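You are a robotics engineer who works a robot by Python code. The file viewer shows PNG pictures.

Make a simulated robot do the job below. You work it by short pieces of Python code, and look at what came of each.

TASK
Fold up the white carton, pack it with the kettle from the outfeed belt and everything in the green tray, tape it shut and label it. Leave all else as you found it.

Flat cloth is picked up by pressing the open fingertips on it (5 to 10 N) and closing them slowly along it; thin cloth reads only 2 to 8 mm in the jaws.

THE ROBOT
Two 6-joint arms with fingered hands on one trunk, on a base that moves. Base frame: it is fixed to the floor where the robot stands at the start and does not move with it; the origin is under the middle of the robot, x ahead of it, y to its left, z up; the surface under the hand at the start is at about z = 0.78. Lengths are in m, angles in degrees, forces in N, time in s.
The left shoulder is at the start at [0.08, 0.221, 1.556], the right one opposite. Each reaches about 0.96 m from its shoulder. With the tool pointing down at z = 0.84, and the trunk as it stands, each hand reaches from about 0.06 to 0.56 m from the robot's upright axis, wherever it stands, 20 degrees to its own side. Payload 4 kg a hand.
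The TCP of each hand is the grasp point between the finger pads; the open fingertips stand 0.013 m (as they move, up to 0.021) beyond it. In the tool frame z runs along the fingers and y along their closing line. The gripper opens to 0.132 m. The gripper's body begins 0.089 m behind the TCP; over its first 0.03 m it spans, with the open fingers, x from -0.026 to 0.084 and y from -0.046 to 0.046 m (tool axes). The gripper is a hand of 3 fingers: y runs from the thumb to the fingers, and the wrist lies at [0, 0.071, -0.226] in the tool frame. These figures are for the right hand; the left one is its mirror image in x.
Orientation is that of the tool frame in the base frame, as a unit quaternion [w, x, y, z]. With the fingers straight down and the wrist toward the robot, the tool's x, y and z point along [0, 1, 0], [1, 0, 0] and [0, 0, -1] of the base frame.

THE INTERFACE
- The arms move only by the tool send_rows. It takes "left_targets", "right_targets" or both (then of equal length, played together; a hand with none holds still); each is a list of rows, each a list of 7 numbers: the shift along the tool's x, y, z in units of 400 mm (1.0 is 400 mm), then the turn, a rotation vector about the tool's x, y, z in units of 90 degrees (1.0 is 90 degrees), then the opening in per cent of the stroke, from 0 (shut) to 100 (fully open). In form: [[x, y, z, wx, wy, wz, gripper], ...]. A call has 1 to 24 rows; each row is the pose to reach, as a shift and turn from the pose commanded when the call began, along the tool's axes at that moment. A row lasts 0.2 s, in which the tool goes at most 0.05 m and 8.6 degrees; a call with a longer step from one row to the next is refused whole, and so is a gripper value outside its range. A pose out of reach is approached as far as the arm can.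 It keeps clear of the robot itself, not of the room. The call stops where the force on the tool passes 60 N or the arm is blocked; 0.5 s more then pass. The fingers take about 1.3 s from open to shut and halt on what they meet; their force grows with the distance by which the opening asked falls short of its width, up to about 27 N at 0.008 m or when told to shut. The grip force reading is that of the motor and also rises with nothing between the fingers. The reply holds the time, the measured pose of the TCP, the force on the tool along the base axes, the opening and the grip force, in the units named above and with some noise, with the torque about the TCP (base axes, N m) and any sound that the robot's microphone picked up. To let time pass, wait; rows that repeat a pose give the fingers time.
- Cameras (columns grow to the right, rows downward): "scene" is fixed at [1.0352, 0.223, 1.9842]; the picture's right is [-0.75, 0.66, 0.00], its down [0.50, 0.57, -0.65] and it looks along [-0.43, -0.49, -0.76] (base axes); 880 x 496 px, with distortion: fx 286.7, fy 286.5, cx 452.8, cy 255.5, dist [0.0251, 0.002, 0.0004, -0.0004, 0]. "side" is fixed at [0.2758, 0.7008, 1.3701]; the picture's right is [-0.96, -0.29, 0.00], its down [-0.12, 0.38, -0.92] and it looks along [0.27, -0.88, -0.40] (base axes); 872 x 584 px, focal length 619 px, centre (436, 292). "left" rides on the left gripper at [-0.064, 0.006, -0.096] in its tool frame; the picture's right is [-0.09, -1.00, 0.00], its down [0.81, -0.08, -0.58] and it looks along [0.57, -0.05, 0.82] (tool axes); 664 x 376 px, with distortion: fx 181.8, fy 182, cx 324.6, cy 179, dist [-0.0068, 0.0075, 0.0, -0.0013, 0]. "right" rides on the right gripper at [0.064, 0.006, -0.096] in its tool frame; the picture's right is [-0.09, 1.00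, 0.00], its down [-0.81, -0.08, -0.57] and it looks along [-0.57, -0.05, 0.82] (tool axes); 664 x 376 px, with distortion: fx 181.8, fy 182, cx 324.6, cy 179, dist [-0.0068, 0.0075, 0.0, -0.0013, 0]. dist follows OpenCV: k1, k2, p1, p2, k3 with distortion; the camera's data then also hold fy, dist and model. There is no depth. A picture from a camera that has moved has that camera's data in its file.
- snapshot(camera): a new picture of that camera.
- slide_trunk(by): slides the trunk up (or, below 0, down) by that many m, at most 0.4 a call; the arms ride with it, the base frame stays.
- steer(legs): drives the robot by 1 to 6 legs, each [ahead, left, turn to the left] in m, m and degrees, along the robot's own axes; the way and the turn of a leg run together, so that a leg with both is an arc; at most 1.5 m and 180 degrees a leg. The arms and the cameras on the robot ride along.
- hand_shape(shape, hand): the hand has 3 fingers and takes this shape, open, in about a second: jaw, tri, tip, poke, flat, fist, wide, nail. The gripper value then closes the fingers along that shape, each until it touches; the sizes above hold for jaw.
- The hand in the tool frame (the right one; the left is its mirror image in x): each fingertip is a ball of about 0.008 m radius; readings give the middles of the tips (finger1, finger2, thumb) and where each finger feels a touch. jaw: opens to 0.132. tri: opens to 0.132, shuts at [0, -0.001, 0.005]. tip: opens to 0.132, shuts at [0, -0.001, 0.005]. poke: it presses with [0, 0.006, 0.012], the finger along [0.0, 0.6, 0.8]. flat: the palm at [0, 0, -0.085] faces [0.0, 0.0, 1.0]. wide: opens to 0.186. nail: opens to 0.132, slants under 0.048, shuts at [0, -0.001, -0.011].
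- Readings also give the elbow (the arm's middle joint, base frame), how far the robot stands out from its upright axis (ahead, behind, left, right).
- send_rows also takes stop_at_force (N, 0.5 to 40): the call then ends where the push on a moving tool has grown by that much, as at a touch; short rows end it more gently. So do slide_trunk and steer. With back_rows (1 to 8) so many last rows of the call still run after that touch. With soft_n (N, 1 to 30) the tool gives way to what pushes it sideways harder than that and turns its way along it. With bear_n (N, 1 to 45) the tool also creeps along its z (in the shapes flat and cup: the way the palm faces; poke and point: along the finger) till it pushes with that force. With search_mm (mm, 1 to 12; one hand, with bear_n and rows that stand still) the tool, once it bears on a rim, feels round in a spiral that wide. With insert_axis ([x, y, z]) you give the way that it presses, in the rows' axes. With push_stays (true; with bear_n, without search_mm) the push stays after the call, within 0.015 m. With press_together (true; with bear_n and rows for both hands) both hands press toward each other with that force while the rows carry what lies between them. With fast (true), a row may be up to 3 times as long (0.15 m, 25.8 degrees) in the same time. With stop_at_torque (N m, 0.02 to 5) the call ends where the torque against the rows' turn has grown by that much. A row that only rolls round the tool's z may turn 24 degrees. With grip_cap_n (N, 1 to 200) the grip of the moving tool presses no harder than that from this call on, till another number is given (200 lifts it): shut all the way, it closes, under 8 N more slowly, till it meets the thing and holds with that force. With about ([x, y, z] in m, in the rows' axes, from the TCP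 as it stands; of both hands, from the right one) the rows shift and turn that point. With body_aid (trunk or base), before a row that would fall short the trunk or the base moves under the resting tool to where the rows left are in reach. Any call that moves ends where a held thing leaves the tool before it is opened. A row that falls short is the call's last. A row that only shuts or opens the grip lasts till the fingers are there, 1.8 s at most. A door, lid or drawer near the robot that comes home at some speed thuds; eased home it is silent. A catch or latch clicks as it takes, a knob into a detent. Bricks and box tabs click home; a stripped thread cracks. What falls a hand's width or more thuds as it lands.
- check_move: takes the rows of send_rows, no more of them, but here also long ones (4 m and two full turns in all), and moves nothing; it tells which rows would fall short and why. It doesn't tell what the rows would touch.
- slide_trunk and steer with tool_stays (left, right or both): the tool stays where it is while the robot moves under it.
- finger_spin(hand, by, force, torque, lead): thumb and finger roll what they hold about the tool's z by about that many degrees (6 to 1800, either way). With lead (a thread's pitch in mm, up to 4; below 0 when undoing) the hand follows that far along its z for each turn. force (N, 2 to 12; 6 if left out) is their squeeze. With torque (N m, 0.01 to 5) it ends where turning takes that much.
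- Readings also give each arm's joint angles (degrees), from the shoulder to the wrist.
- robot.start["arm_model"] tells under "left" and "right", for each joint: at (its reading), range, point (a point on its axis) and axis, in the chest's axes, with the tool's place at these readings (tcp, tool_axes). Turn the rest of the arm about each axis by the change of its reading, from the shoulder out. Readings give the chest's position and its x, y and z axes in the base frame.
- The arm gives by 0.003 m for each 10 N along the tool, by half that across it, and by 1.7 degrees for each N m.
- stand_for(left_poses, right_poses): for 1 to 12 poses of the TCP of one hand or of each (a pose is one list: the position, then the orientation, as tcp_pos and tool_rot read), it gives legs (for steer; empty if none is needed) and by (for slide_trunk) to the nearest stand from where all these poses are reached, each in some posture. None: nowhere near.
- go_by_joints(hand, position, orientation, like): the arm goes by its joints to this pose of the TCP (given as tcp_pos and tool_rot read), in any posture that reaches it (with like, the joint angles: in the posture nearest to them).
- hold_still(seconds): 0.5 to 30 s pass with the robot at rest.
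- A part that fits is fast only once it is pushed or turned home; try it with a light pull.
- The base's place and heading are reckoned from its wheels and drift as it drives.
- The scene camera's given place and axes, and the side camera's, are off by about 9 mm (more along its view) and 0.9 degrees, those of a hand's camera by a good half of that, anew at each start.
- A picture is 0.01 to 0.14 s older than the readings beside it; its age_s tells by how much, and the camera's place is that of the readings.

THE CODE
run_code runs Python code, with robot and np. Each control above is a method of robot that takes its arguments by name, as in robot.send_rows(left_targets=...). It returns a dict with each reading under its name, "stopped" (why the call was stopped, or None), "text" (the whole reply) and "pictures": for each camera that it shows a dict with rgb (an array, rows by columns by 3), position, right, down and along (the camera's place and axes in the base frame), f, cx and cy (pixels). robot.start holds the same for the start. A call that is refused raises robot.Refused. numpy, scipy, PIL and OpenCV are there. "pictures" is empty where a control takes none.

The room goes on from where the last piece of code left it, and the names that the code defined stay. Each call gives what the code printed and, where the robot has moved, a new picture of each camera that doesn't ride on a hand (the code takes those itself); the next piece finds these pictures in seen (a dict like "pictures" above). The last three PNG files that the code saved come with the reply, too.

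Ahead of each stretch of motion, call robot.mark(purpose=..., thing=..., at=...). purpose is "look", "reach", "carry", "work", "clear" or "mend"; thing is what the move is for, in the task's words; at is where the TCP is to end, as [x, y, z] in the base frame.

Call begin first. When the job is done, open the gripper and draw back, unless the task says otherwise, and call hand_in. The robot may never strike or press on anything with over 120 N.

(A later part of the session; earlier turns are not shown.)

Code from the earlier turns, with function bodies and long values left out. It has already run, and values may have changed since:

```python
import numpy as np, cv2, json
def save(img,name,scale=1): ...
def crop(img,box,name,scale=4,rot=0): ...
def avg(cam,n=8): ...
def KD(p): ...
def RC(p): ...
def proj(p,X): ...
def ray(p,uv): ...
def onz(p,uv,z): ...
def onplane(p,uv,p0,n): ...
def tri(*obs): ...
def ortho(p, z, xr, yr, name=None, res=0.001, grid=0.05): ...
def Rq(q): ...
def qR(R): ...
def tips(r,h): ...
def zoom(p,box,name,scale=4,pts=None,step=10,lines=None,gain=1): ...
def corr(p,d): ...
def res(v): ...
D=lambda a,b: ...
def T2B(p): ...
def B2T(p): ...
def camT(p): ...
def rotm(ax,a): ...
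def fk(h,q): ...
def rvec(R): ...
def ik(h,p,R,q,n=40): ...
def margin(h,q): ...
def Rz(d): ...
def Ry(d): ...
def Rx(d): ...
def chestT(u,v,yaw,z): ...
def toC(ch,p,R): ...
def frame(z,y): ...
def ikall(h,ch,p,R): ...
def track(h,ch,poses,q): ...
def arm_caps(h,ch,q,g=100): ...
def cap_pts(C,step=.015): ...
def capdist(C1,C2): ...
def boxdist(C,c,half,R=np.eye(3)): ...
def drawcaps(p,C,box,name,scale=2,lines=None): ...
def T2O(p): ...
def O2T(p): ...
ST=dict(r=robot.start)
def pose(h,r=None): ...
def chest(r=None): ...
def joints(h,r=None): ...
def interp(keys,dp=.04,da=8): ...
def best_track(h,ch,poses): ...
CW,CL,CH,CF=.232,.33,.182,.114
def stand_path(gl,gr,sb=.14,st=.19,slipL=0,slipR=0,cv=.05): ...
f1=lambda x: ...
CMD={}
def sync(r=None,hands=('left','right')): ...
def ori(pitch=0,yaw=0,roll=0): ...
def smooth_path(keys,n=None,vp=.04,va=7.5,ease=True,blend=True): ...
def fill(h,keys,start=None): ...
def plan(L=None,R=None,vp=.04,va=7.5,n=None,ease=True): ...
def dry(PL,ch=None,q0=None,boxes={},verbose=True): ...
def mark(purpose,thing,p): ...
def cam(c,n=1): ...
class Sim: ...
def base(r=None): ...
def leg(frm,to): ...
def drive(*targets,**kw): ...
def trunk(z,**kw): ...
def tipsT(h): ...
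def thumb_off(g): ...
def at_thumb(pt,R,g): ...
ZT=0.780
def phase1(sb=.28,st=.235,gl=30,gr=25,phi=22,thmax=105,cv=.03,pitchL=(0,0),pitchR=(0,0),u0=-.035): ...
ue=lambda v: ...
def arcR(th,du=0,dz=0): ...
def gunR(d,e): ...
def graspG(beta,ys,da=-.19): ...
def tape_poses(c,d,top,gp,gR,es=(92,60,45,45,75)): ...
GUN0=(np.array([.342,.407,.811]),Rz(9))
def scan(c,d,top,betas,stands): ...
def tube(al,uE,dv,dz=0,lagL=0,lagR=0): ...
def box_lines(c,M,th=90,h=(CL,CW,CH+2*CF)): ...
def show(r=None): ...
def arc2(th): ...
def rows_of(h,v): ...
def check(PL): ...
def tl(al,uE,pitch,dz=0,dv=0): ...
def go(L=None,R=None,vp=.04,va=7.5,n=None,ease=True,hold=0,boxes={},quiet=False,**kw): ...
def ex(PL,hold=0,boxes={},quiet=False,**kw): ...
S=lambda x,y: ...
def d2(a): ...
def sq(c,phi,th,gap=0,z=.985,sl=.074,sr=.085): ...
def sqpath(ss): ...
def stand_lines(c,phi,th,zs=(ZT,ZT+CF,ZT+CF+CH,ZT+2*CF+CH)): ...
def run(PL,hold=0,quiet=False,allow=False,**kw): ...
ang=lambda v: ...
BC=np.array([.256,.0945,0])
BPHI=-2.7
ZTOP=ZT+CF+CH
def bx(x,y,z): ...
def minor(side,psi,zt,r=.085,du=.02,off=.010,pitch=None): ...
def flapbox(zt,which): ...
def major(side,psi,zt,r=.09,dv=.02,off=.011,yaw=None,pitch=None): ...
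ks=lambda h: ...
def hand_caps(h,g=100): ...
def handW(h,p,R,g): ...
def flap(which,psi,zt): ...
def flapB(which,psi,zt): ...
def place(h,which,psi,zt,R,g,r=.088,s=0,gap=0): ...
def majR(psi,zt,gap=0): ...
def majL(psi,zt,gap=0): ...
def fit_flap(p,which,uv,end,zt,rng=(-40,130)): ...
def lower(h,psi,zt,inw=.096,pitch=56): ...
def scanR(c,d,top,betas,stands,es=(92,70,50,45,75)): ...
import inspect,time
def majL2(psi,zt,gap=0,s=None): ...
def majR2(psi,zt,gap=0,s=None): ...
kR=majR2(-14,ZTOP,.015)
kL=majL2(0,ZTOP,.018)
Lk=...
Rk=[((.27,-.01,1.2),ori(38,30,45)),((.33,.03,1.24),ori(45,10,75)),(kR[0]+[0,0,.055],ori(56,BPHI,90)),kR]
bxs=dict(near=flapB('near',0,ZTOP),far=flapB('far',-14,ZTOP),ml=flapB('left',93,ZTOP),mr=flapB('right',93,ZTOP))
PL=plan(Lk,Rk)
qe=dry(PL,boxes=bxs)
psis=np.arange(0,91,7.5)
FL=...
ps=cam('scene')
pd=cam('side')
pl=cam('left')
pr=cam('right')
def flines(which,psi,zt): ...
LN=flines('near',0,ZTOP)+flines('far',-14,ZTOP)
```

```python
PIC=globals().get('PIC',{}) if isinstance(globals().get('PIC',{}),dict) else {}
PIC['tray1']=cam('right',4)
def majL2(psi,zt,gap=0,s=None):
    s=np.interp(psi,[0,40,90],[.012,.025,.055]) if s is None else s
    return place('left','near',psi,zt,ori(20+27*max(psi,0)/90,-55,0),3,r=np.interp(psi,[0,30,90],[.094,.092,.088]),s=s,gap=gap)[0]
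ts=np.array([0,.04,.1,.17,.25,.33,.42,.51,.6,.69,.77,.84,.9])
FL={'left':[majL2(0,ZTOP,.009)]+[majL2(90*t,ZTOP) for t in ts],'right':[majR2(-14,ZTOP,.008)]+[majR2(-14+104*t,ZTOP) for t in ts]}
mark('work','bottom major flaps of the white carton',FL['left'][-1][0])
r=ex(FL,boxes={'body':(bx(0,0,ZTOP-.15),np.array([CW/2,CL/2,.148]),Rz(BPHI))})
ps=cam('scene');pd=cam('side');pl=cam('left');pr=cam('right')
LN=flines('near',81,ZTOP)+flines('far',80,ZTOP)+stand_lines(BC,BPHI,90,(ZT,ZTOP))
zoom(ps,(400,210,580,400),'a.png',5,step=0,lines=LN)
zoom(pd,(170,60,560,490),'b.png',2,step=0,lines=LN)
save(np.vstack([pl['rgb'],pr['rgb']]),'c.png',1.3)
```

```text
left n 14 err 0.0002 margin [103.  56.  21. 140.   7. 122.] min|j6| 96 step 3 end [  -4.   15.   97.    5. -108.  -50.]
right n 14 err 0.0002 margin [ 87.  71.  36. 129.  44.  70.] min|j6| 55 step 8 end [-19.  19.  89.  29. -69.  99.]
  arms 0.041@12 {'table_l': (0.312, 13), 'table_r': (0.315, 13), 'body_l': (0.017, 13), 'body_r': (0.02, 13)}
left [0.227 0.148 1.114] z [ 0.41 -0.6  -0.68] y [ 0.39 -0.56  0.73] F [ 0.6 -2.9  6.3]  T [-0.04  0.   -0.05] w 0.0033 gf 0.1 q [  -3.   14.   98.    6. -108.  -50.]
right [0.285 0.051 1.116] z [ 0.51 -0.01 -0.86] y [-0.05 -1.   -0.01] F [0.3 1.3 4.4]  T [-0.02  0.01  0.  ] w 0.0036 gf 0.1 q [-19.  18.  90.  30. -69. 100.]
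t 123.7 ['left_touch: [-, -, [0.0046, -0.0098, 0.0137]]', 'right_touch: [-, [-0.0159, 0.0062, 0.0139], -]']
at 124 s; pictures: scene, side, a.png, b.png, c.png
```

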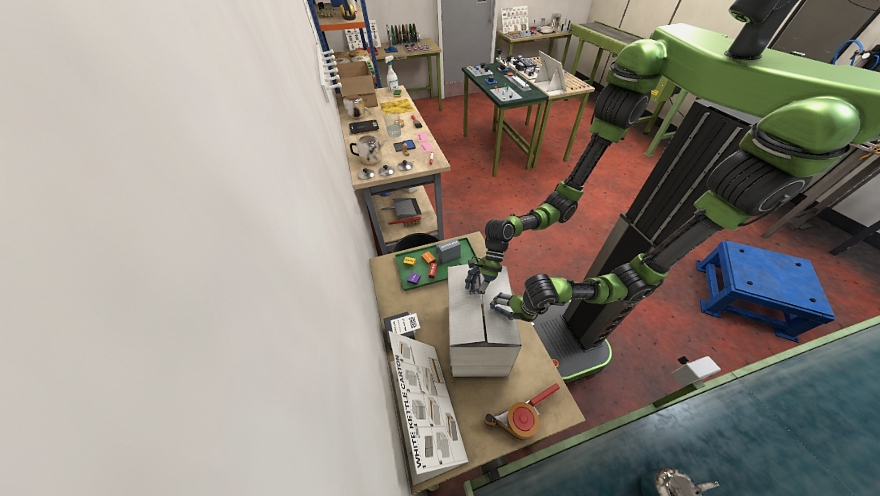

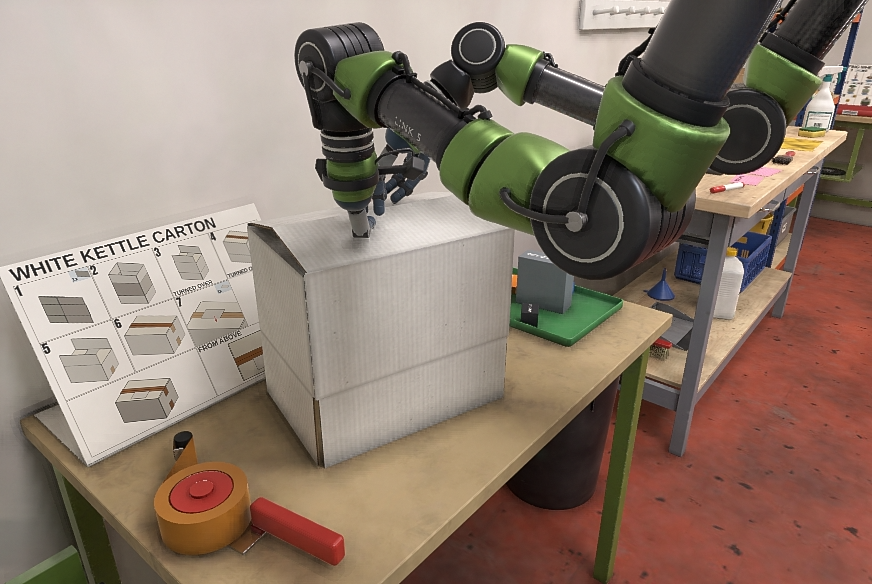

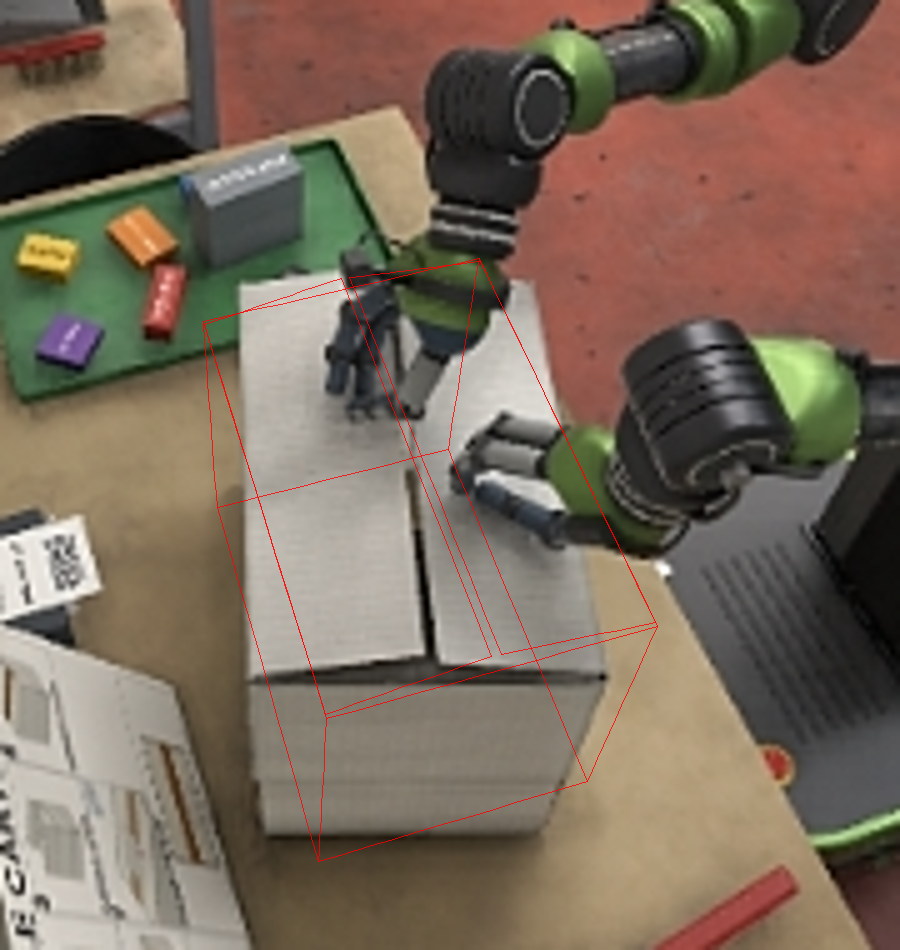

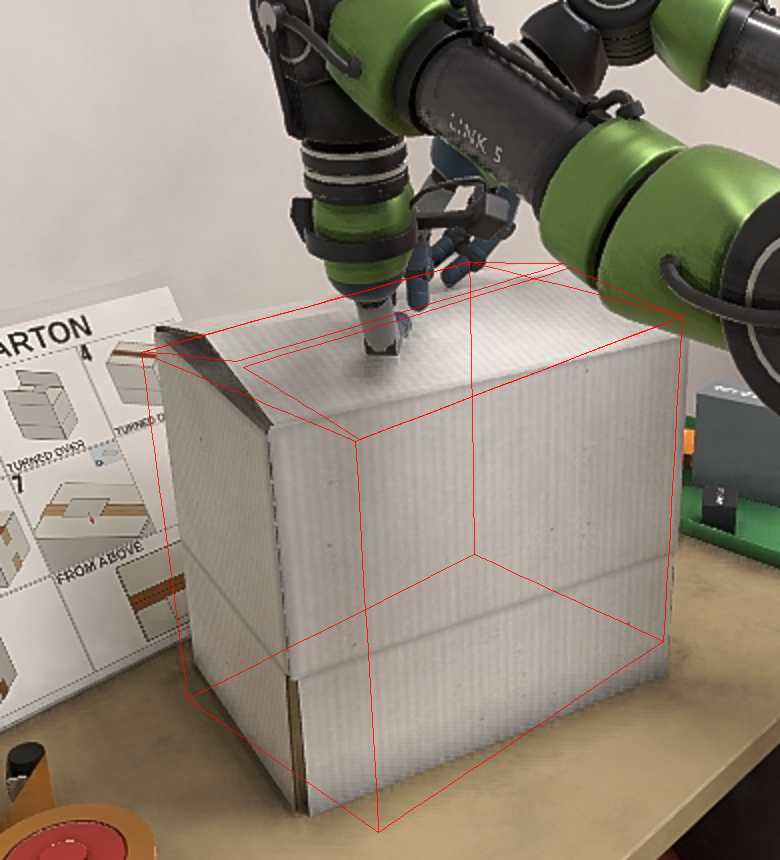

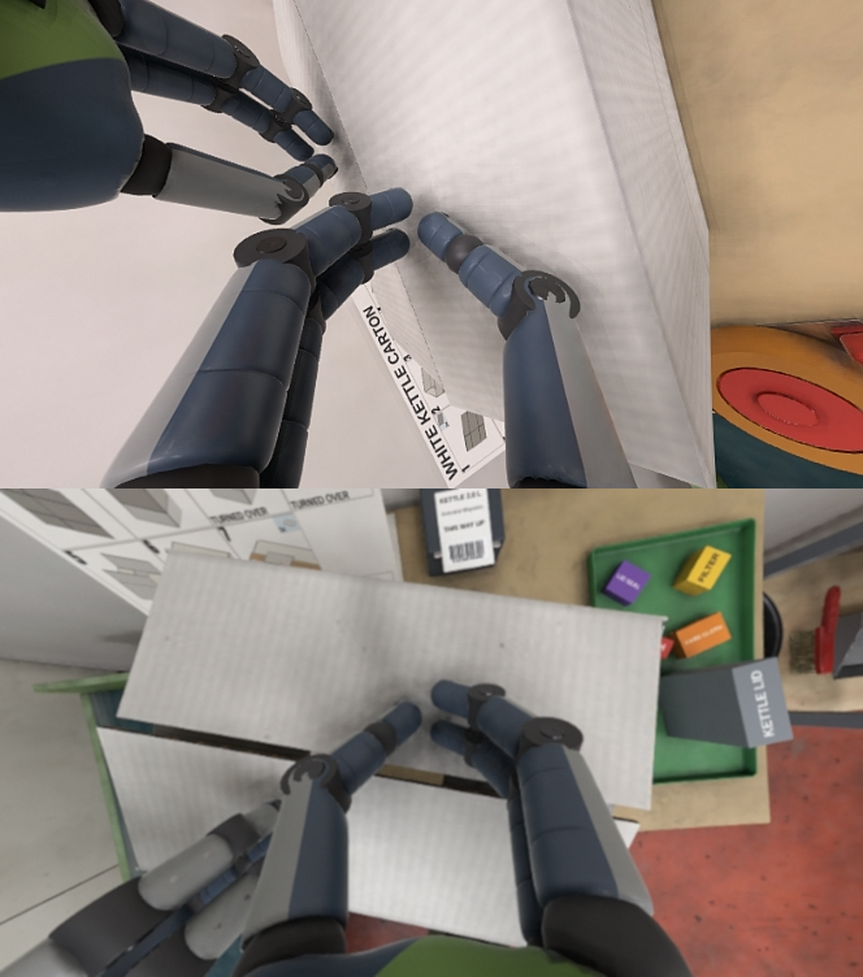

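```python
from scipy.optimize import least_squares
def corners(c,phi,th,z):
    e=d2(phi)*CW/2;w=d2(phi+180-th)*CL/2;o=np.array([c[0],c[1],z])
    return dict(NL=o+w-e,FL=o+w+e,FR=o-w+e,NR=o-w-e)
def fit_box(obs,x0,fixth=False):
    def res(x):
        out=[]
        for p,k,z,uv in obs: out+=list(proj(p,corners(x[:2],x[2],90 if fixth else x[3],z)[k])-np.array(uv))
        return out+[(x[3]-90)*1e-3]
    s=least_squares(res,x0,x_scale=[.01,.01,1,1]);print(s.x.round(4),np.round(s.fun,1));return s.x
Z=lambda o,s:(lambda x,y:(o[0]+x/s-.5,o[1]+y/s-.5))
a=Z((400,210),5);b=Z((170,60),2)
obs=[(ps,'FR',ZTOP,a(240,283)),(ps,'NR',ZTOP,a(530,283)),(ps,'NL',ZTOP,a(605,677)),(ps,'FL',ZTOP,a(250,680)),(ps,'FL',ZT,a(265,833)),(ps,'NL',ZT,a(540,833)),
(pd,'NL',ZTOP,b(272,428)),(pd,'FL',ZTOP,b(156,328)),(pd,'NL',ZT,b(303,816)),(pd,'NR',ZT,b(668,675)),(pd,'FL',ZT,b(193,665))]
x=fit_box(obs,[.256,.095,-15,90])
print(corners(x[:2],x[2],x[3],ZT))
LN=stand_lines(x[:2],x[2],x[3],(ZT,ZTOP))
zoom(ps,(400,210,580,400),'a.png',5,step=0,lines=LN)
zoom(pd,(170,60,560,490),'b.png',2,step=0,lines=LN)
zoom(pr,(0,0,664,376),'c.png',2,step=0,lines=LN)
```

```text
[  0.261   0.094 -17.9    89.035] [ 0.7  0.6  0.4 -0.  -0.1  0.8 -0.   0.8 -1.6 -0.3  0.7 -0.8 -0.9  1.5 -1.3  0.1  1.1  0.7  0.4 -1.5  1.5 -1.8 -0. ]
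{'NL': array([0.199, 0.288, 0.78 ]), 'FL': array([0.419, 0.216, 0.78 ]), 'FR': array([ 0.323, -0.099,  0.78 ]), 'NR': array([ 0.102, -0.028,  0.78 ])}
at 124 s; pictures: a.png, b.png, c.png
```

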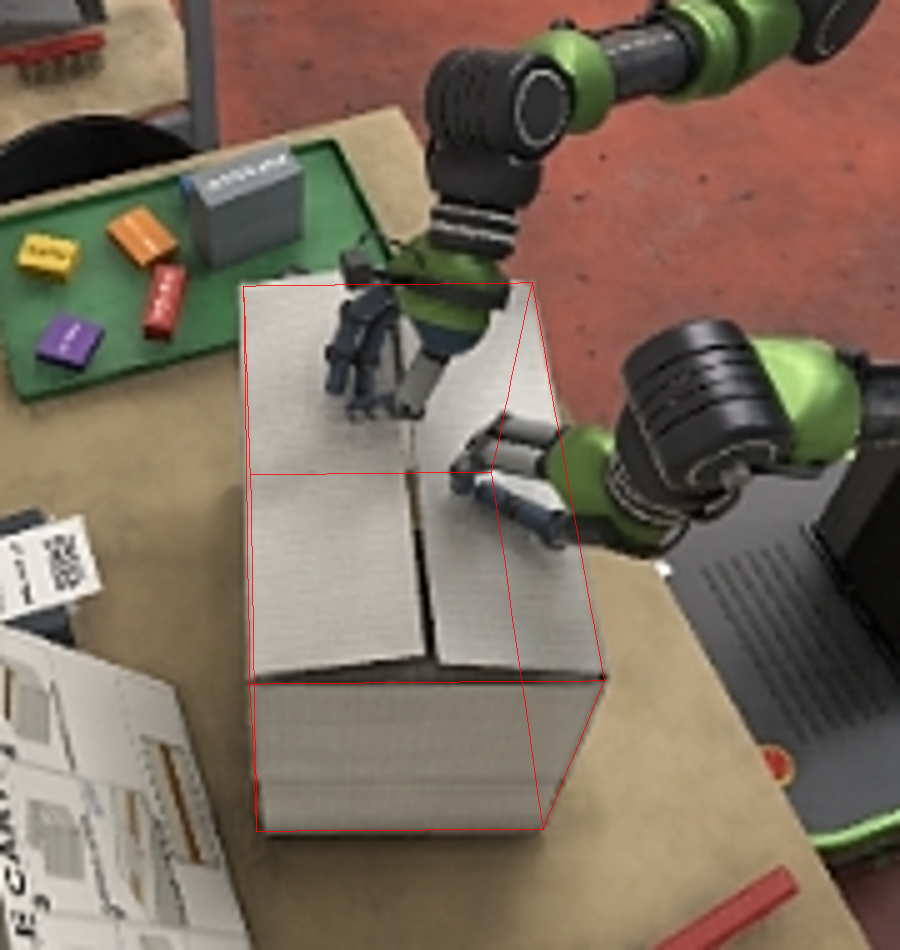

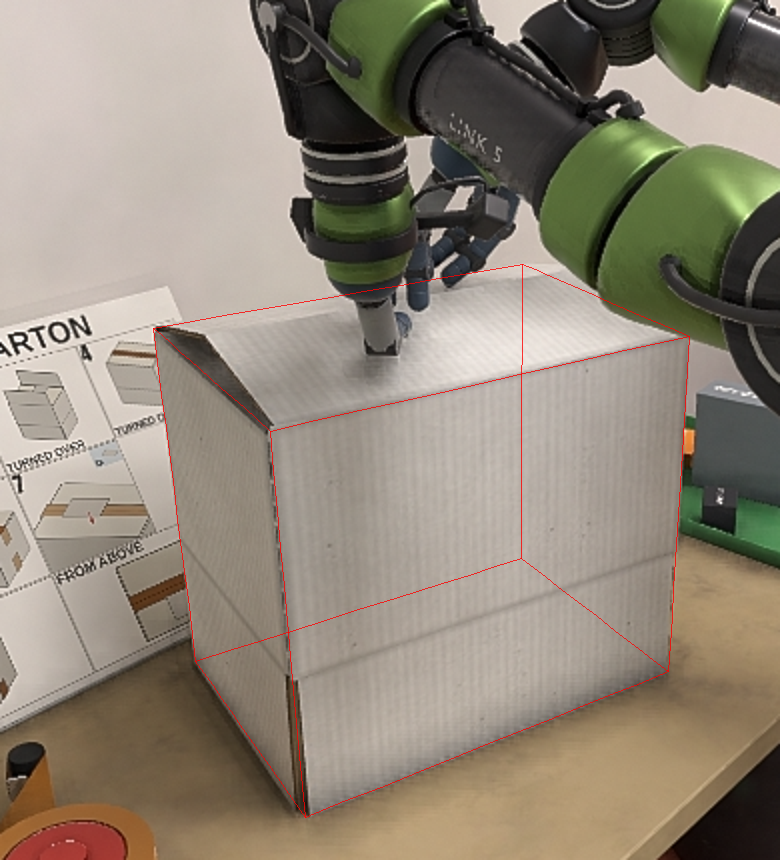

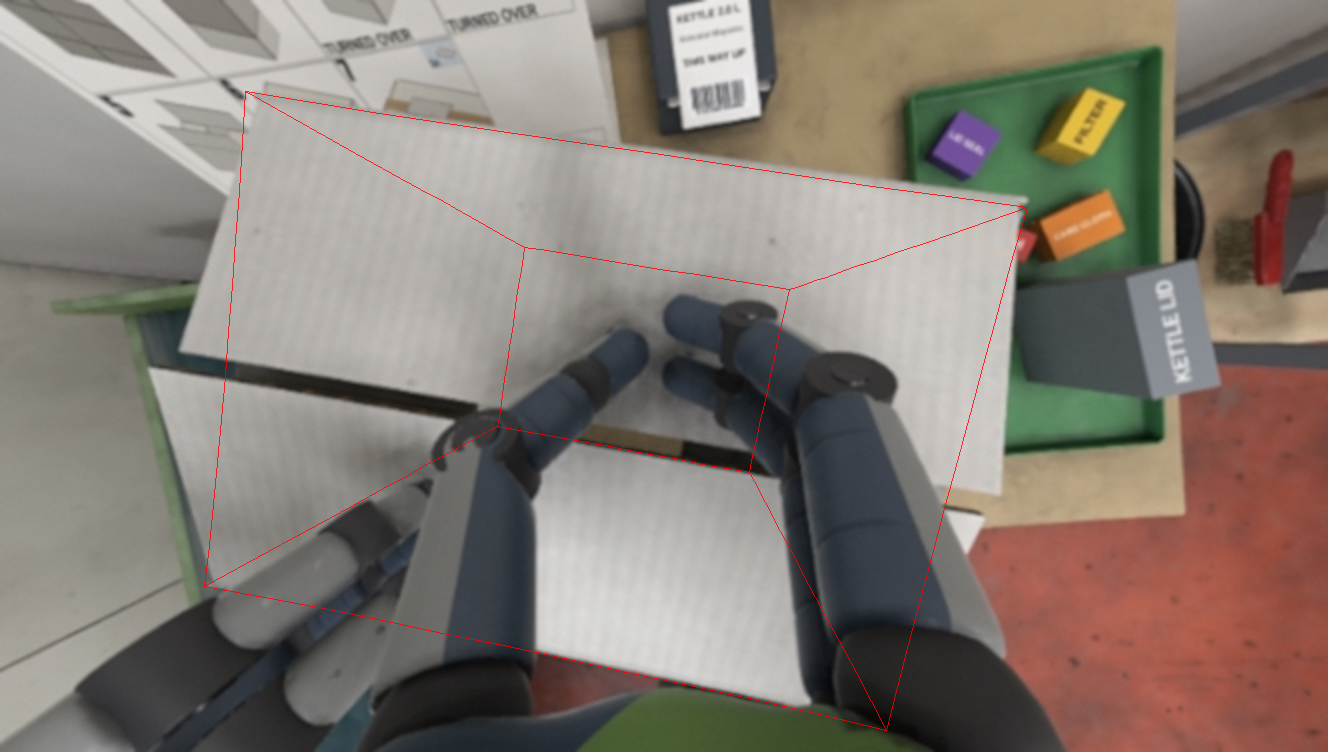

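```python
BC=np.array([.261,.094]);BPHI=-17.4
def rollG(gam,beta=90,k=0.):
    g=np.radians(gam);y=np.array([np.cos(g),np.sin(g),0]);f=np.array([np.sin(g),-np.cos(g),0]);b=np.radians(beta)
    return np.array([-.105,.059,k]),frame(f*np.cos(b)+np.array([0,0,-np.sin(b)]),y)
def tape_keys(c,phi,top):
    d=d2(phi+90);c=np.array([c[0],c[1],top]);Z=np.array([0,0,1.]);r=.012
    return d,[(c-d*(CL/2+r)-Z*.05,97),(c-d*(CL/2+r)+Z*r,95),(c+Z*r,85),(c+d*(CL/2+r)+Z*r,38),(c+d*(CL/2+r)-Z*.075,38),(c+d*(CL/2+.03)-Z*.075,80)]
def tposes(c,phi,top,gp,gR):
    d,K=tape_keys(c,phi,top);return interp([(p+gunR(d,e)@gp,gunR(d,e)@gR) for p,e in K],.08,20)
t0=time.time()
for gam in (65,90,115,140):
  for beta in (65,90):
    gp,gR=rollG(gam,beta);P=tposes(BC,BPHI,ZTOP,gp,gR);o=[]
    for st in [(-.381,.045,0,1.45),(-.381,.045,0,1.58),(-.38,.18,0,1.45),(-.38,.18,0,1.58),(-.38,.18,20,1.45),(-.38,.18,-20,1.45)]:
        m,Q=best_track('right',chestT(*st),P);o.append(f1(m))
    pk=[f1(max([min(margin('right',q).min(),abs(np.degrees(q[4]))) for q in ikall('right',chestT(*st),GUN0[0]+GUN0[1]@gp,GUN0[1]@gR)]+[-9])) for st in [(-.381,.045,0,1.3),(-.38,.18,0,1.3),(-.38,.18,20,1.3),(-.38,.18,20,1.45),(-.38,.18,40,1.45)]]
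    print(gam,beta,o,pk)
print(time.time()-t0)
print({h:[(j['range']) for j in robot.start['arm_model'][h]['joints']] if 'joints' in robot.start['arm_model'][h] else robot.start['arm_model'][h] for h in ['right']})
```

```text
65 65 [10.5, -16.4, 13.7, 10.2, 4.7, 24.3] [-9.0, -9.0, -9.0, -9.0, -9.0]
65 90 [3.4, -3.8, -14.2, -2.4, -9.0, -24.8] [-9.0, -9.0, -9.0, -9.0, -9.0]
90 65 [-2.6, -5.5, 10.3, 16.5, 1.3, -0.5] [-9.0, -9.0, 10.4, -9.0, 22.3]
90 90 [16.2, -22.1, 17.7, -9.8, 9.8, 16.2] [-9.0, -9.0, -9.0, -9.0, -9.0]
115 65 [-83.4, -8.2, 8.4, -2.9, -0.4, -29.1] [-9.0, 33.2, 24.4, 20.0, 36.6]
115 90 [-25.7, -6.3, 14.1, 25.0, 6.0, 25.3] [-9.0, -9.0, 19.8, -9.0, 26.2]
140 65 [-9.6, -11.3, -84.2, -99.0, -0.5, -7.1] [-9.0, 50.2, 40.6, 42.8, 55.7]
140 90 [-2.3, -5.2, 11.3, 10.1, 3.0, 12.8] [-9.0, -9.0, 28.3, -9.0, 40.0]
8.439598560333252
{'right': {'at': [-0.92, 24.99, 0.0, 49.73, 0.65, -114.57, 0.97], 'range': [[-107.0, 107.0], [-66.0, 124.0], [0.0, 0.0], [2.0, 147.0], [-164.0, 164.0], [-115.0, 115.0], [-172.0, 172.0]], 'point': [[0.0742, -0.2209, 0.104], [0.0746, -0.2209, 0.0004], [0.1224, -0.2201, -0.1014], [0.2685, -0.2177, -0.3228], [0.3642, -0.2162, -0.3879], [0.5888, -0.2126, -0.4485], [0.5441, -0.2126, -0.5024]], 'axis': [[0.0035, 0.0, -1.0], [0.0161, -0.9999, 0.0], [0.0, 0.0, 0.0], [0.0161, -0.9999, 0.0], [0.9654, 0.0156, -0.2603], [0.0132, -0.9999, -0.011], [-0.6382, 0.0, -0.7699]], 'slides': [False, False, False, False, False, False, False], 'tcp': [0.5194, -0.2126, -0.6745], 'tool_axes': [[-0.0001, 1.0, 0.0001], [1.0, 0.0001, 0.006], [0.006, 0.0001, -1.0]]}}
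at 124 s; pictures: none, as the robot has not moved
```

```python
def tposes(c,phi,top,gp,gR):
    d,K=tape_keys(c,phi,top);return interp([(p+gunR(d,e)@gp,gunR(d,e)@gR) for p,e in K],.05,10)
t0=time.time()
STS=[(-.381,.045,0,1.25),(-.381,.045,0,1.35),(-.38,.18,0,1.25),(-.38,.18,0,1.33),(-.38,.18,0,1.4),(-.38,.18,15,1.33),(-.34,.18,0,1.33)]
for gam in (90,105,120,135):
  for beta in (50,65,80):
    gp,gR=rollG(gam,beta);P=tposes(BC,BPHI,ZTOP,gp,gR);o=[]
    for st in STS:
        m,Q=best_track('right',chestT(*st),P);o.append(f1(m))
    pk=[f1(max([min(margin('right',q).min(),abs(np.degrees(q[4]))) for q in ikall('right',chestT(*st),GUN0[0]+GUN0[1]@gp,GUN0[1]@gR)]+[-9])) for st in STS]
    print(gam,beta,o,pk)
print(time.time()-t0)
# left hold
for rl in (90,-90):
  for pit in (20,35,50):
    for yw in (-30,-45,-60,-90):
        p=bx(0,.06,ZTOP+.012);R=ori(pit,BPHI+yw,rl)
        print(rl,pit,yw,[f1(max([min(margin('left',q).min(),abs(np.degrees(q[4]))) for q in ikall('left',chestT(*st),p,R)]+[-9])) for st in STS])
```

```text
90 50 [-3.7, -4.0, -0.9, 7.8, 9.1, 0.0, 0.9] [-9.0, -9.0, 21.3, -9.0, -9.0, 20.9, -9.0]
90 65 [-99.0, -1.1, 2.3, 2.9, 6.3, -3.1, -2.5] [-9.0, -9.0, -9.0, -9.0, -9.0, 19.5, -9.0]
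90 80 [-99.0, 1.5, -0.4, 2.5, 8.0, -3.9, -3.1] [-9.0, -9.0, -9.0, -9.0, -9.0, -9.0, -9.0]
105 50 [-99.0, -22.4, -99.0, -0.8, -0.4, -4.3, -3.0] [-9.0, -9.0, 29.0, 29.8, -9.0, 30.2, 32.9]
105 65 [-68.4, -77.7, 1.1, 2.4, 5.3, -99.0, -99.0] [-9.0, -9.0, 25.0, -9.0, -9.0, 24.6, 27.6]
105 80 [-99.0, 0.9, -0.6, 1.6, 6.7, -4.8, -3.8] [-9.0, -9.0, -9.0, -9.0, -9.0, 10.1, -9.0]
120 50 [-99.0, -9.3, -99.0, -25.6, -24.8, -99.0, -99.0] [-9.0, -9.0, 39.8, 47.0, 10.1, 42.1, 44.0]
120 65 [-4.4, -5.2, -4.0, 2.5, 5.0, -99.0, -99.0] [-9.0, -9.0, 32.1, 28.4, -9.0, 33.4, 36.8]
120 80 [-99.0, -1.3, -0.6, 0.8, 5.4, -99.0, -99.0] [-9.0, -9.0, -9.0, -9.0, -9.0, 29.2, -9.0]
135 50 [-99.0, -11.8, -99.0, -99.0, -4.4, -99.0, -99.0] [-9.0, -9.0, 50.9, 54.1, 33.6, 54.8, 56.4]
135 65 [-99.0, -73.7, -99.0, 0.7, -81.1, -99.0, -99.0] [-9.0, -9.0, 40.7, 41.1, -9.0, 43.2, 45.9]
135 80 [-66.1, -74.7, -0.5, 0.5, 4.7, -99.0, -99.0] [-9.0, -9.0, 30.9, -9.0, -9.0, 35.9, 26.6]
16.135492086410522
Traceback (most recent call last):
  File "code78", line 17, in <module>
    p=bx(0,.06,ZTOP+.012);R=ori(pit,BPHI+yw,rl)
  File "code58", line 3, in bx
    def bx(x,y,z): return BC+Rz(BPHI)@np.array([x,y,0])+[0,0,z]
                          ~~^~~~~~~~~~~~~~~~~~~~~~~~~~~
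ValueError: operands could not be broadcast together with shapes (2,) (3,)
at 124 s; pictures: none, as the robot has not moved
```

```python
BC=np.array([.261,.094,0])
t0=time.time()
def pkm(h,st,p,R): return max([min(margin(h,q).min(),abs(np.degrees(q[4]))) for q in ikall(h,chestT(*st),p,R)]+[-9])
STS=[(-.38,.12,0,1.5),(-.38,.18,0,1.5),(-.38,.18,0,1.57),(-.42,.18,0,1.45),(-.38,.18,-15,1.5),(-.38,.18,15,1.55),(-.34,.18,0,1.57),(-.34,.10,0,1.57)]
for gam in (75,90,105,120,135):
  for beta in (60,75,90):
    gp,gR=rollG(gam,beta);P=tposes(BC,BPHI,ZTOP,gp,gR);o=[]
    for st in STS:
        m,Q=best_track('right',chestT(*st),P);o.append(f1(m))
    pk=[f1(pkm('right',st,GUN0[0]+GUN0[1]@gp,GUN0[1]@gR)) for st in [(-.38,.18,0,1.25),(-.38,.18,15,1.3),(-.34,.18,25,1.35),(-.34,.18,25,1.45),(-.34,.18,40,1.5)]]
    print(gam,beta,o,pk)
print(time.time()-t0)
for rl in (90,-90):
  for pit in (20,35,50):
    for yw in (-30,-45,-60,-90):
        p=bx(0,.06,ZTOP+.012);R=ori(pit,BPHI+yw,rl)
        print(rl,pit,yw,[f1(pkm('left',st,p,R)) for st in STS])
```

```text
75 60 [15.1, 16.9, 25.4, 18.2, 25.7, 16.1, 19.9, 10.1] [-9.0, -9.0, 4.6, -9.0, -9.0]
75 75 [18.7, 20.1, 5.4, 19.8, 16.4, 17.9, 5.8, -5.4] [-9.0, -9.0, 3.6, -9.0, -9.0]
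75 90 [-14.3, -11.3, -32.9, 3.3, -20.6, -21.3, 4.8, 5.7] [-9.0, -9.0, -9.0, -9.0, -9.0]
90 60 [-1.1, 14.7, -0.2, 16.7, -1.4, 13.5, 17.3, -24.1] [-9.0, 14.7, 10.6, 16.9, 28.1]
90 75 [16.0, 17.6, 23.6, 17.8, 26.0, 18.1, 22.4, -25.8] [-9.0, 16.8, 7.3, -9.0, 19.9]
90 90 [17.5, 17.7, -6.1, 19.8, 13.1, 12.0, -2.2, -6.9] [-9.0, -9.0, 10.3, -9.0, -9.0]
105 60 [-23.8, -21.9, -2.3, -1.2, -25.6, 12.0, -0.6, -25.0] [25.7, 22.6, 19.8, 33.2, 34.8]
105 75 [-24.2, 15.8, 19.7, 16.2, -0.6, 16.1, 20.0, -27.4] [-9.0, 18.6, 13.9, 23.6, 31.3]
105 90 [20.6, 21.9, 19.6, 21.0, 22.5, 23.5, 23.1, 17.7] [-9.0, -9.0, 12.4, -9.0, -9.0]
120 60 [-4.7, -2.4, -95.7, -24.2, -5.1, -25.1, -2.6, -6.2] [34.2, 32.5, 30.7, 43.0, 45.6]
120 75 [-1.6, 14.4, -1.3, 15.1, -29.2, 14.5, 18.6, -3.2] [29.8, 25.5, 22.2, 37.0, 38.5]
120 90 [18.2, 19.6, 29.9, 19.2, 27.7, 20.9, 25.2, -98.6] [-9.0, -9.0, 17.6, -9.0, 15.6]
135 60 [-83.5, -91.7, -5.9, -4.6, -8.2, -2.8, -96.2, -98.9] [43.6, 42.9, 42.2, 54.9, 56.6]
135 75 [-3.2, -27.8, -2.5, -0.8, -92.6, 14.0, -1.2, -4.8] [37.0, 33.7, 31.3, 45.4, 47.8]
135 90 [16.3, 17.9, 27.7, 17.5, 10.1, 18.9, 23.0, -1.2] [-9.0, 31.0, 24.4, -9.0, 33.2]
20.382410049438477
90 20 -30 [28.5, 30.8, 21.2, 36.1, 31.3, 20.9, 23.2, 17.3]
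90 20 -45 [31.2, 27.8, 16.8, 33.9, 30.0, 16.8, 17.5, 24.6]
90 20 -60 [39.4, 33.2, 30.9, 29.2, 33.5, 29.7, 31.3, 41.0]
90 20 -90 [45.6, 51.2, 31.8, 47.4, 46.7, -9.0, 50.9, 45.3]
90 35 -30 [43.0, 46.4, 39.5, 48.3, 35.5, 38.8, 41.6, 37.6]
90 35 -45 [46.0, 45.1, 33.8, 50.5, 38.1, 33.1, 35.3, 37.3]
90 35 -60 [22.2, 29.6, 21.5, 31.4, 28.8, 20.1, 24.5, 24.3]
90 35 -90 [41.9, 39.7, 45.4, 39.1, 38.8, 22.1, 42.7, 44.9]
90 50 -30 [44.5, 48.7, 56.5, 45.1, 36.8, 54.7, 49.8, 44.6]
90 50 -45 [46.5, 49.9, 49.8, 50.1, 37.9, 48.1, 50.7, 44.9]
90 50 -60 [26.5, 33.3, 30.8, 33.0, 32.3, 29.8, 33.0, 21.4]
90 50 -90 [25.9, 22.8, 26.3, 22.6, 22.7, 29.2, 24.4, 28.6]
-90 20 -30 [22.1, 28.8, 32.0, 27.1, 25.2, 33.4, 31.7, 22.0]
-90 20 -45 [7.4, 13.5, 17.2, 12.4, 9.5, 10.2, 16.0, 7.5]
-90 20 -60 [-9.0, 1.3, -9.0, 1.1, -9.0, -9.0, 4.3, -9.0]
-90 20 -90 [-9.0, -9.0, -9.0, -9.0, -9.0, -9.0, -9.0, -9.0]
-90 35 -30 [16.3, 22.3, 27.3, 20.1, 18.4, 29.2, 26.6, 17.8]
-90 35 -45 [3.7, 9.3, 14.5, 7.9, 4.9, 18.8, 12.8, 4.9]
-90 35 -60 [-9.0, -9.0, 6.6, -9.0, -9.0, -9.0, 2.1, -9.0]
-90 35 -90 [-9.0, -9.0, -9.0, -9.0, -9.0, -9.0, -9.0, -9.0]
-90 50 -30 [8.9, 14.3, 20.6, 12.2, 10.0, 23.5, 19.1, 11.4]
-90 50 -45 [-9.0, 3.7, 10.3, 2.5, -9.0, 16.3, 7.9, 0.7]
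-90 50 -60 [-9.0, -9.0, 3.7, -9.0, -9.0, -9.0, -9.0, -9.0]
-90 50 -90 [-9.0, -9.0, -9.0, -9.0, -9.0, -9.0, -9.0, -9.0]
at 124 s; pictures: none, as the robot has not moved
```

```python
pL,RL=CMD['left'];pR,RR=CMD['right']
mark('work','bottom major flaps of the white carton',pL+[0,0,-.02])
PL={'left':[(pL+np.array([.003,0,-.021])*t,RL,3) for t in np.arange(1,6)/5],'right':[(pR+np.array([-.002,0,-.022])*t,RR,3) for t in np.arange(1,6)/5]}
r=ex(PL,stop_at_force=7)
print(tipsT('left'),tipsT('right'))
ps=cam('scene');pd=cam('side');pl=cam('left');pr=cam('right')
LN=stand_lines(BC,BPHI,90,(ZT,ZTOP))
zoom(ps,(400,210,580,400),'a.png',5,step=0,lines=LN)
zoom(pd,(200,160,400,330),'b.png',5,step=0)
save(np.vstack([pl['rgb'],pr['rgb']]),'c.png',1.3)
```

```text
left n 5 err 0.0001 margin [103.  81.  50. 159.   8. 122.] min|j6| 105 step 2 end [  -4.   15.   94.    5. -105.  -50.]
right n 5 err 0.0000 margin [ 88.  85.  59. 134.  47.  73.] min|j6| 66 step 3 end [-19.  19.  85.  30. -66.  98.]
  arms 0.039@4 {'table_l': (0.291, 4), 'table_r': (0.293, 4)}
STOPPED: stopped in row 5 (right hand): the force on the tool changed by as much as was asked; the commanded pose now lies on the row's line, as far along as the tool got
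left [0.233 0.147 1.098] z [ 0.42 -0.6  -0.68] y [ 0.39 -0.56  0.73] F [-0.4 -1.9  7.3]  T [0.02 0.04 0.03] w 0.004 gf 0.2 q [  -3.   14.   95.    6. -105.  -50.]
right [0.285 0.051 1.1  ] z [ 0.51 -0.01 -0.86] y [-0.05 -1.   -0.01] F [1.1 1.2 3.8]  T [-0.02 -0.04 -0.02] w 0.0032 gf 0.1 q [-19.  18.  89.  30. -66.  98.]
t 125.6 ['left_touch: [-, -, [0.0003, -0.0179, 0.0095]]', 'right_touch: [-, [-0.0157, 0.0113, 0.0146], -]']
[[0.229 0.132 1.102]
 [0.248 0.145 1.102]
 [0.23  0.151 1.088]] [[0.297 0.039 1.103]
 [0.276 0.039 1.089]
 [0.288 0.062 1.097]]
at 126 s; pictures: scene, side, a.png, b.png, c.png
```

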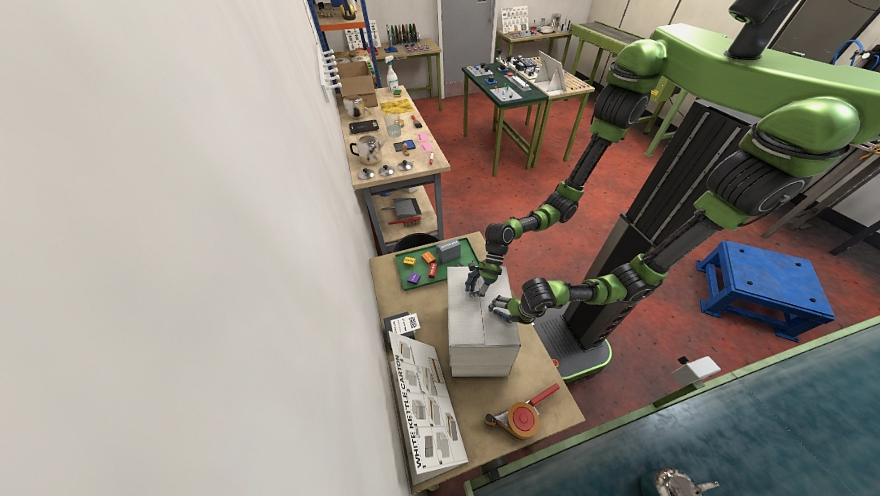

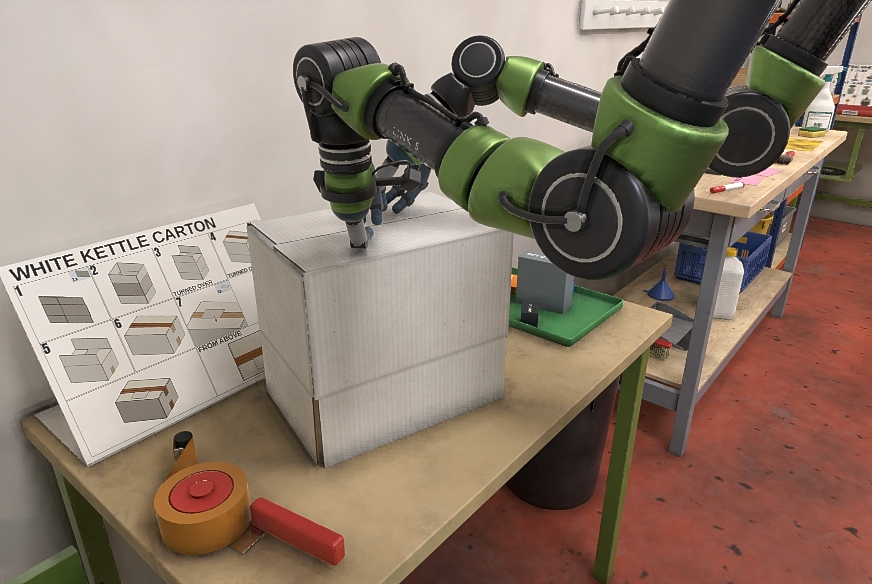

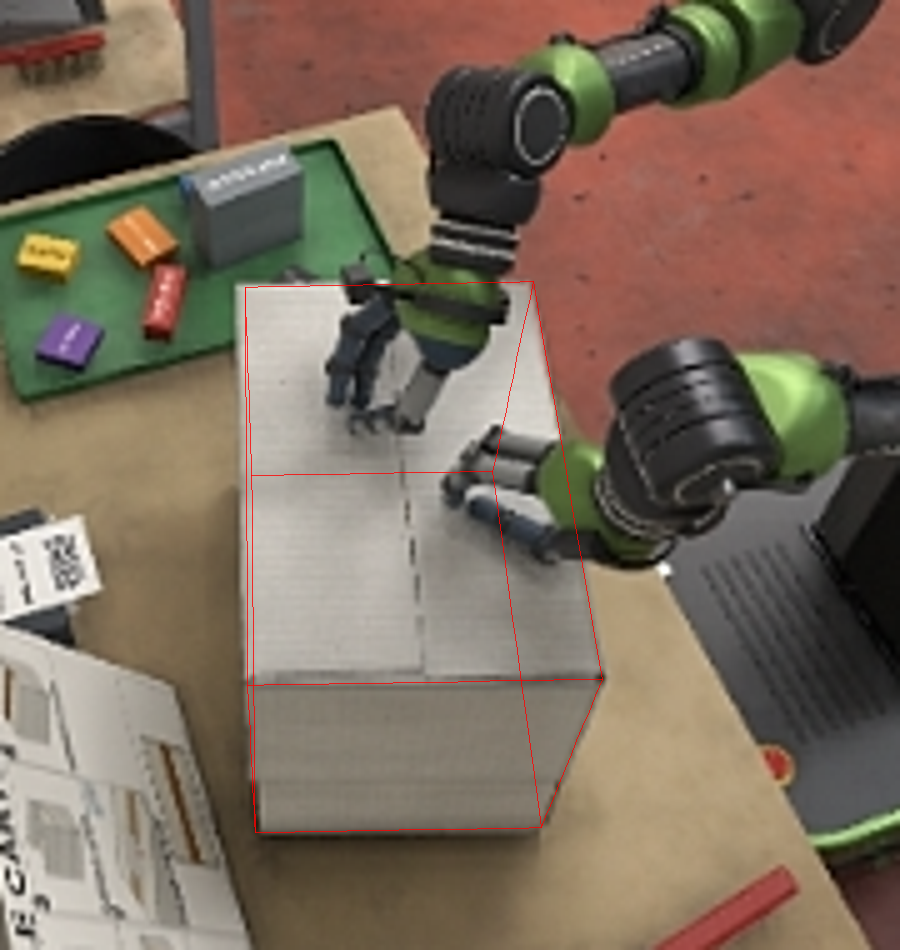

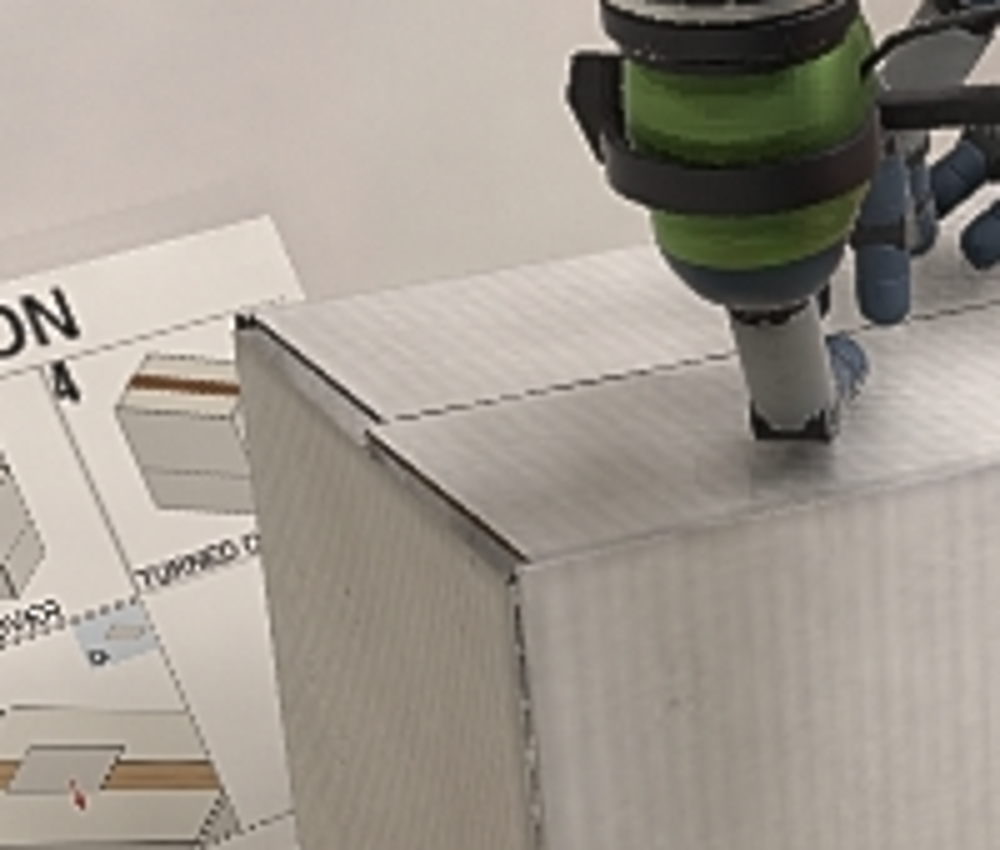

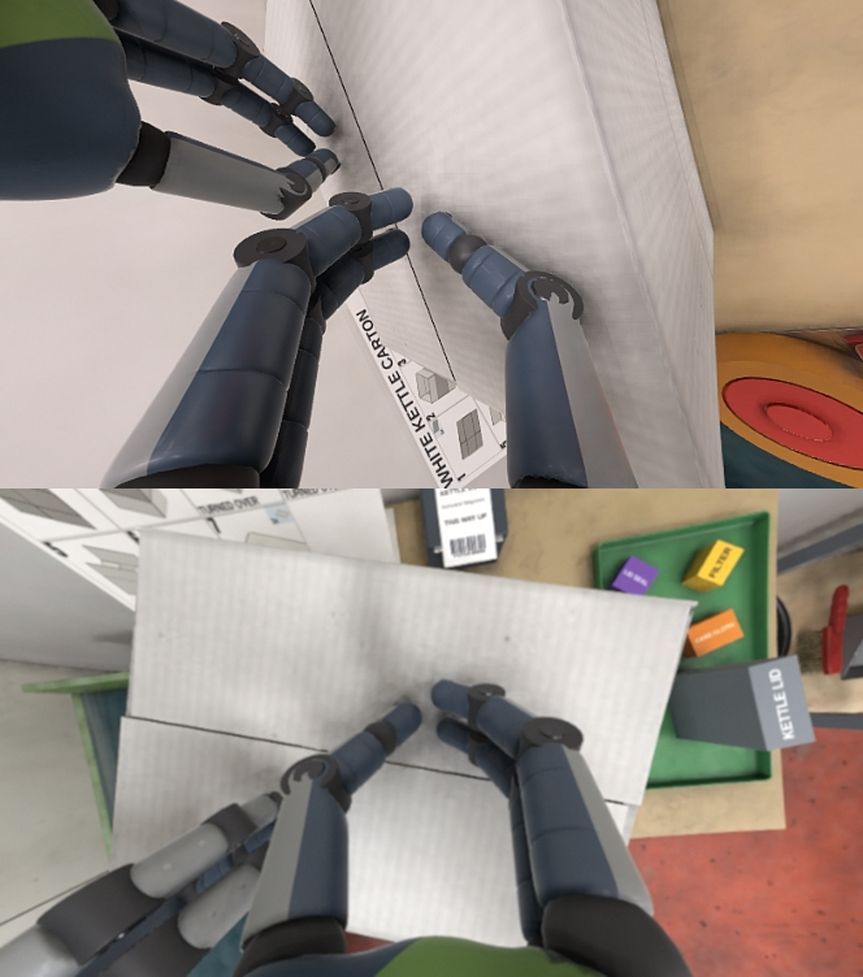

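```python
pr=cam('right',4);pl=cam('left',4);PIC['seamR']=pr;PIC['seamL']=pl;PIC['seamS']=cam('scene',4);PIC['seamD']=cam('side',4)
ZS=1.080
ortho(pr,ZS,(.08,.44),(-.12,.31),'a.png',.0004,.05)
ortho(PIC['seamS'],ZS,(.08,.44),(-.12,.31),'b.png',.0004,.05)
ortho(pl,ZS,(.08,.44),(-.12,.31),'c.png',.0004,.05)
```

```text
at 126 s; pictures: a.png, b.png, c.png
```

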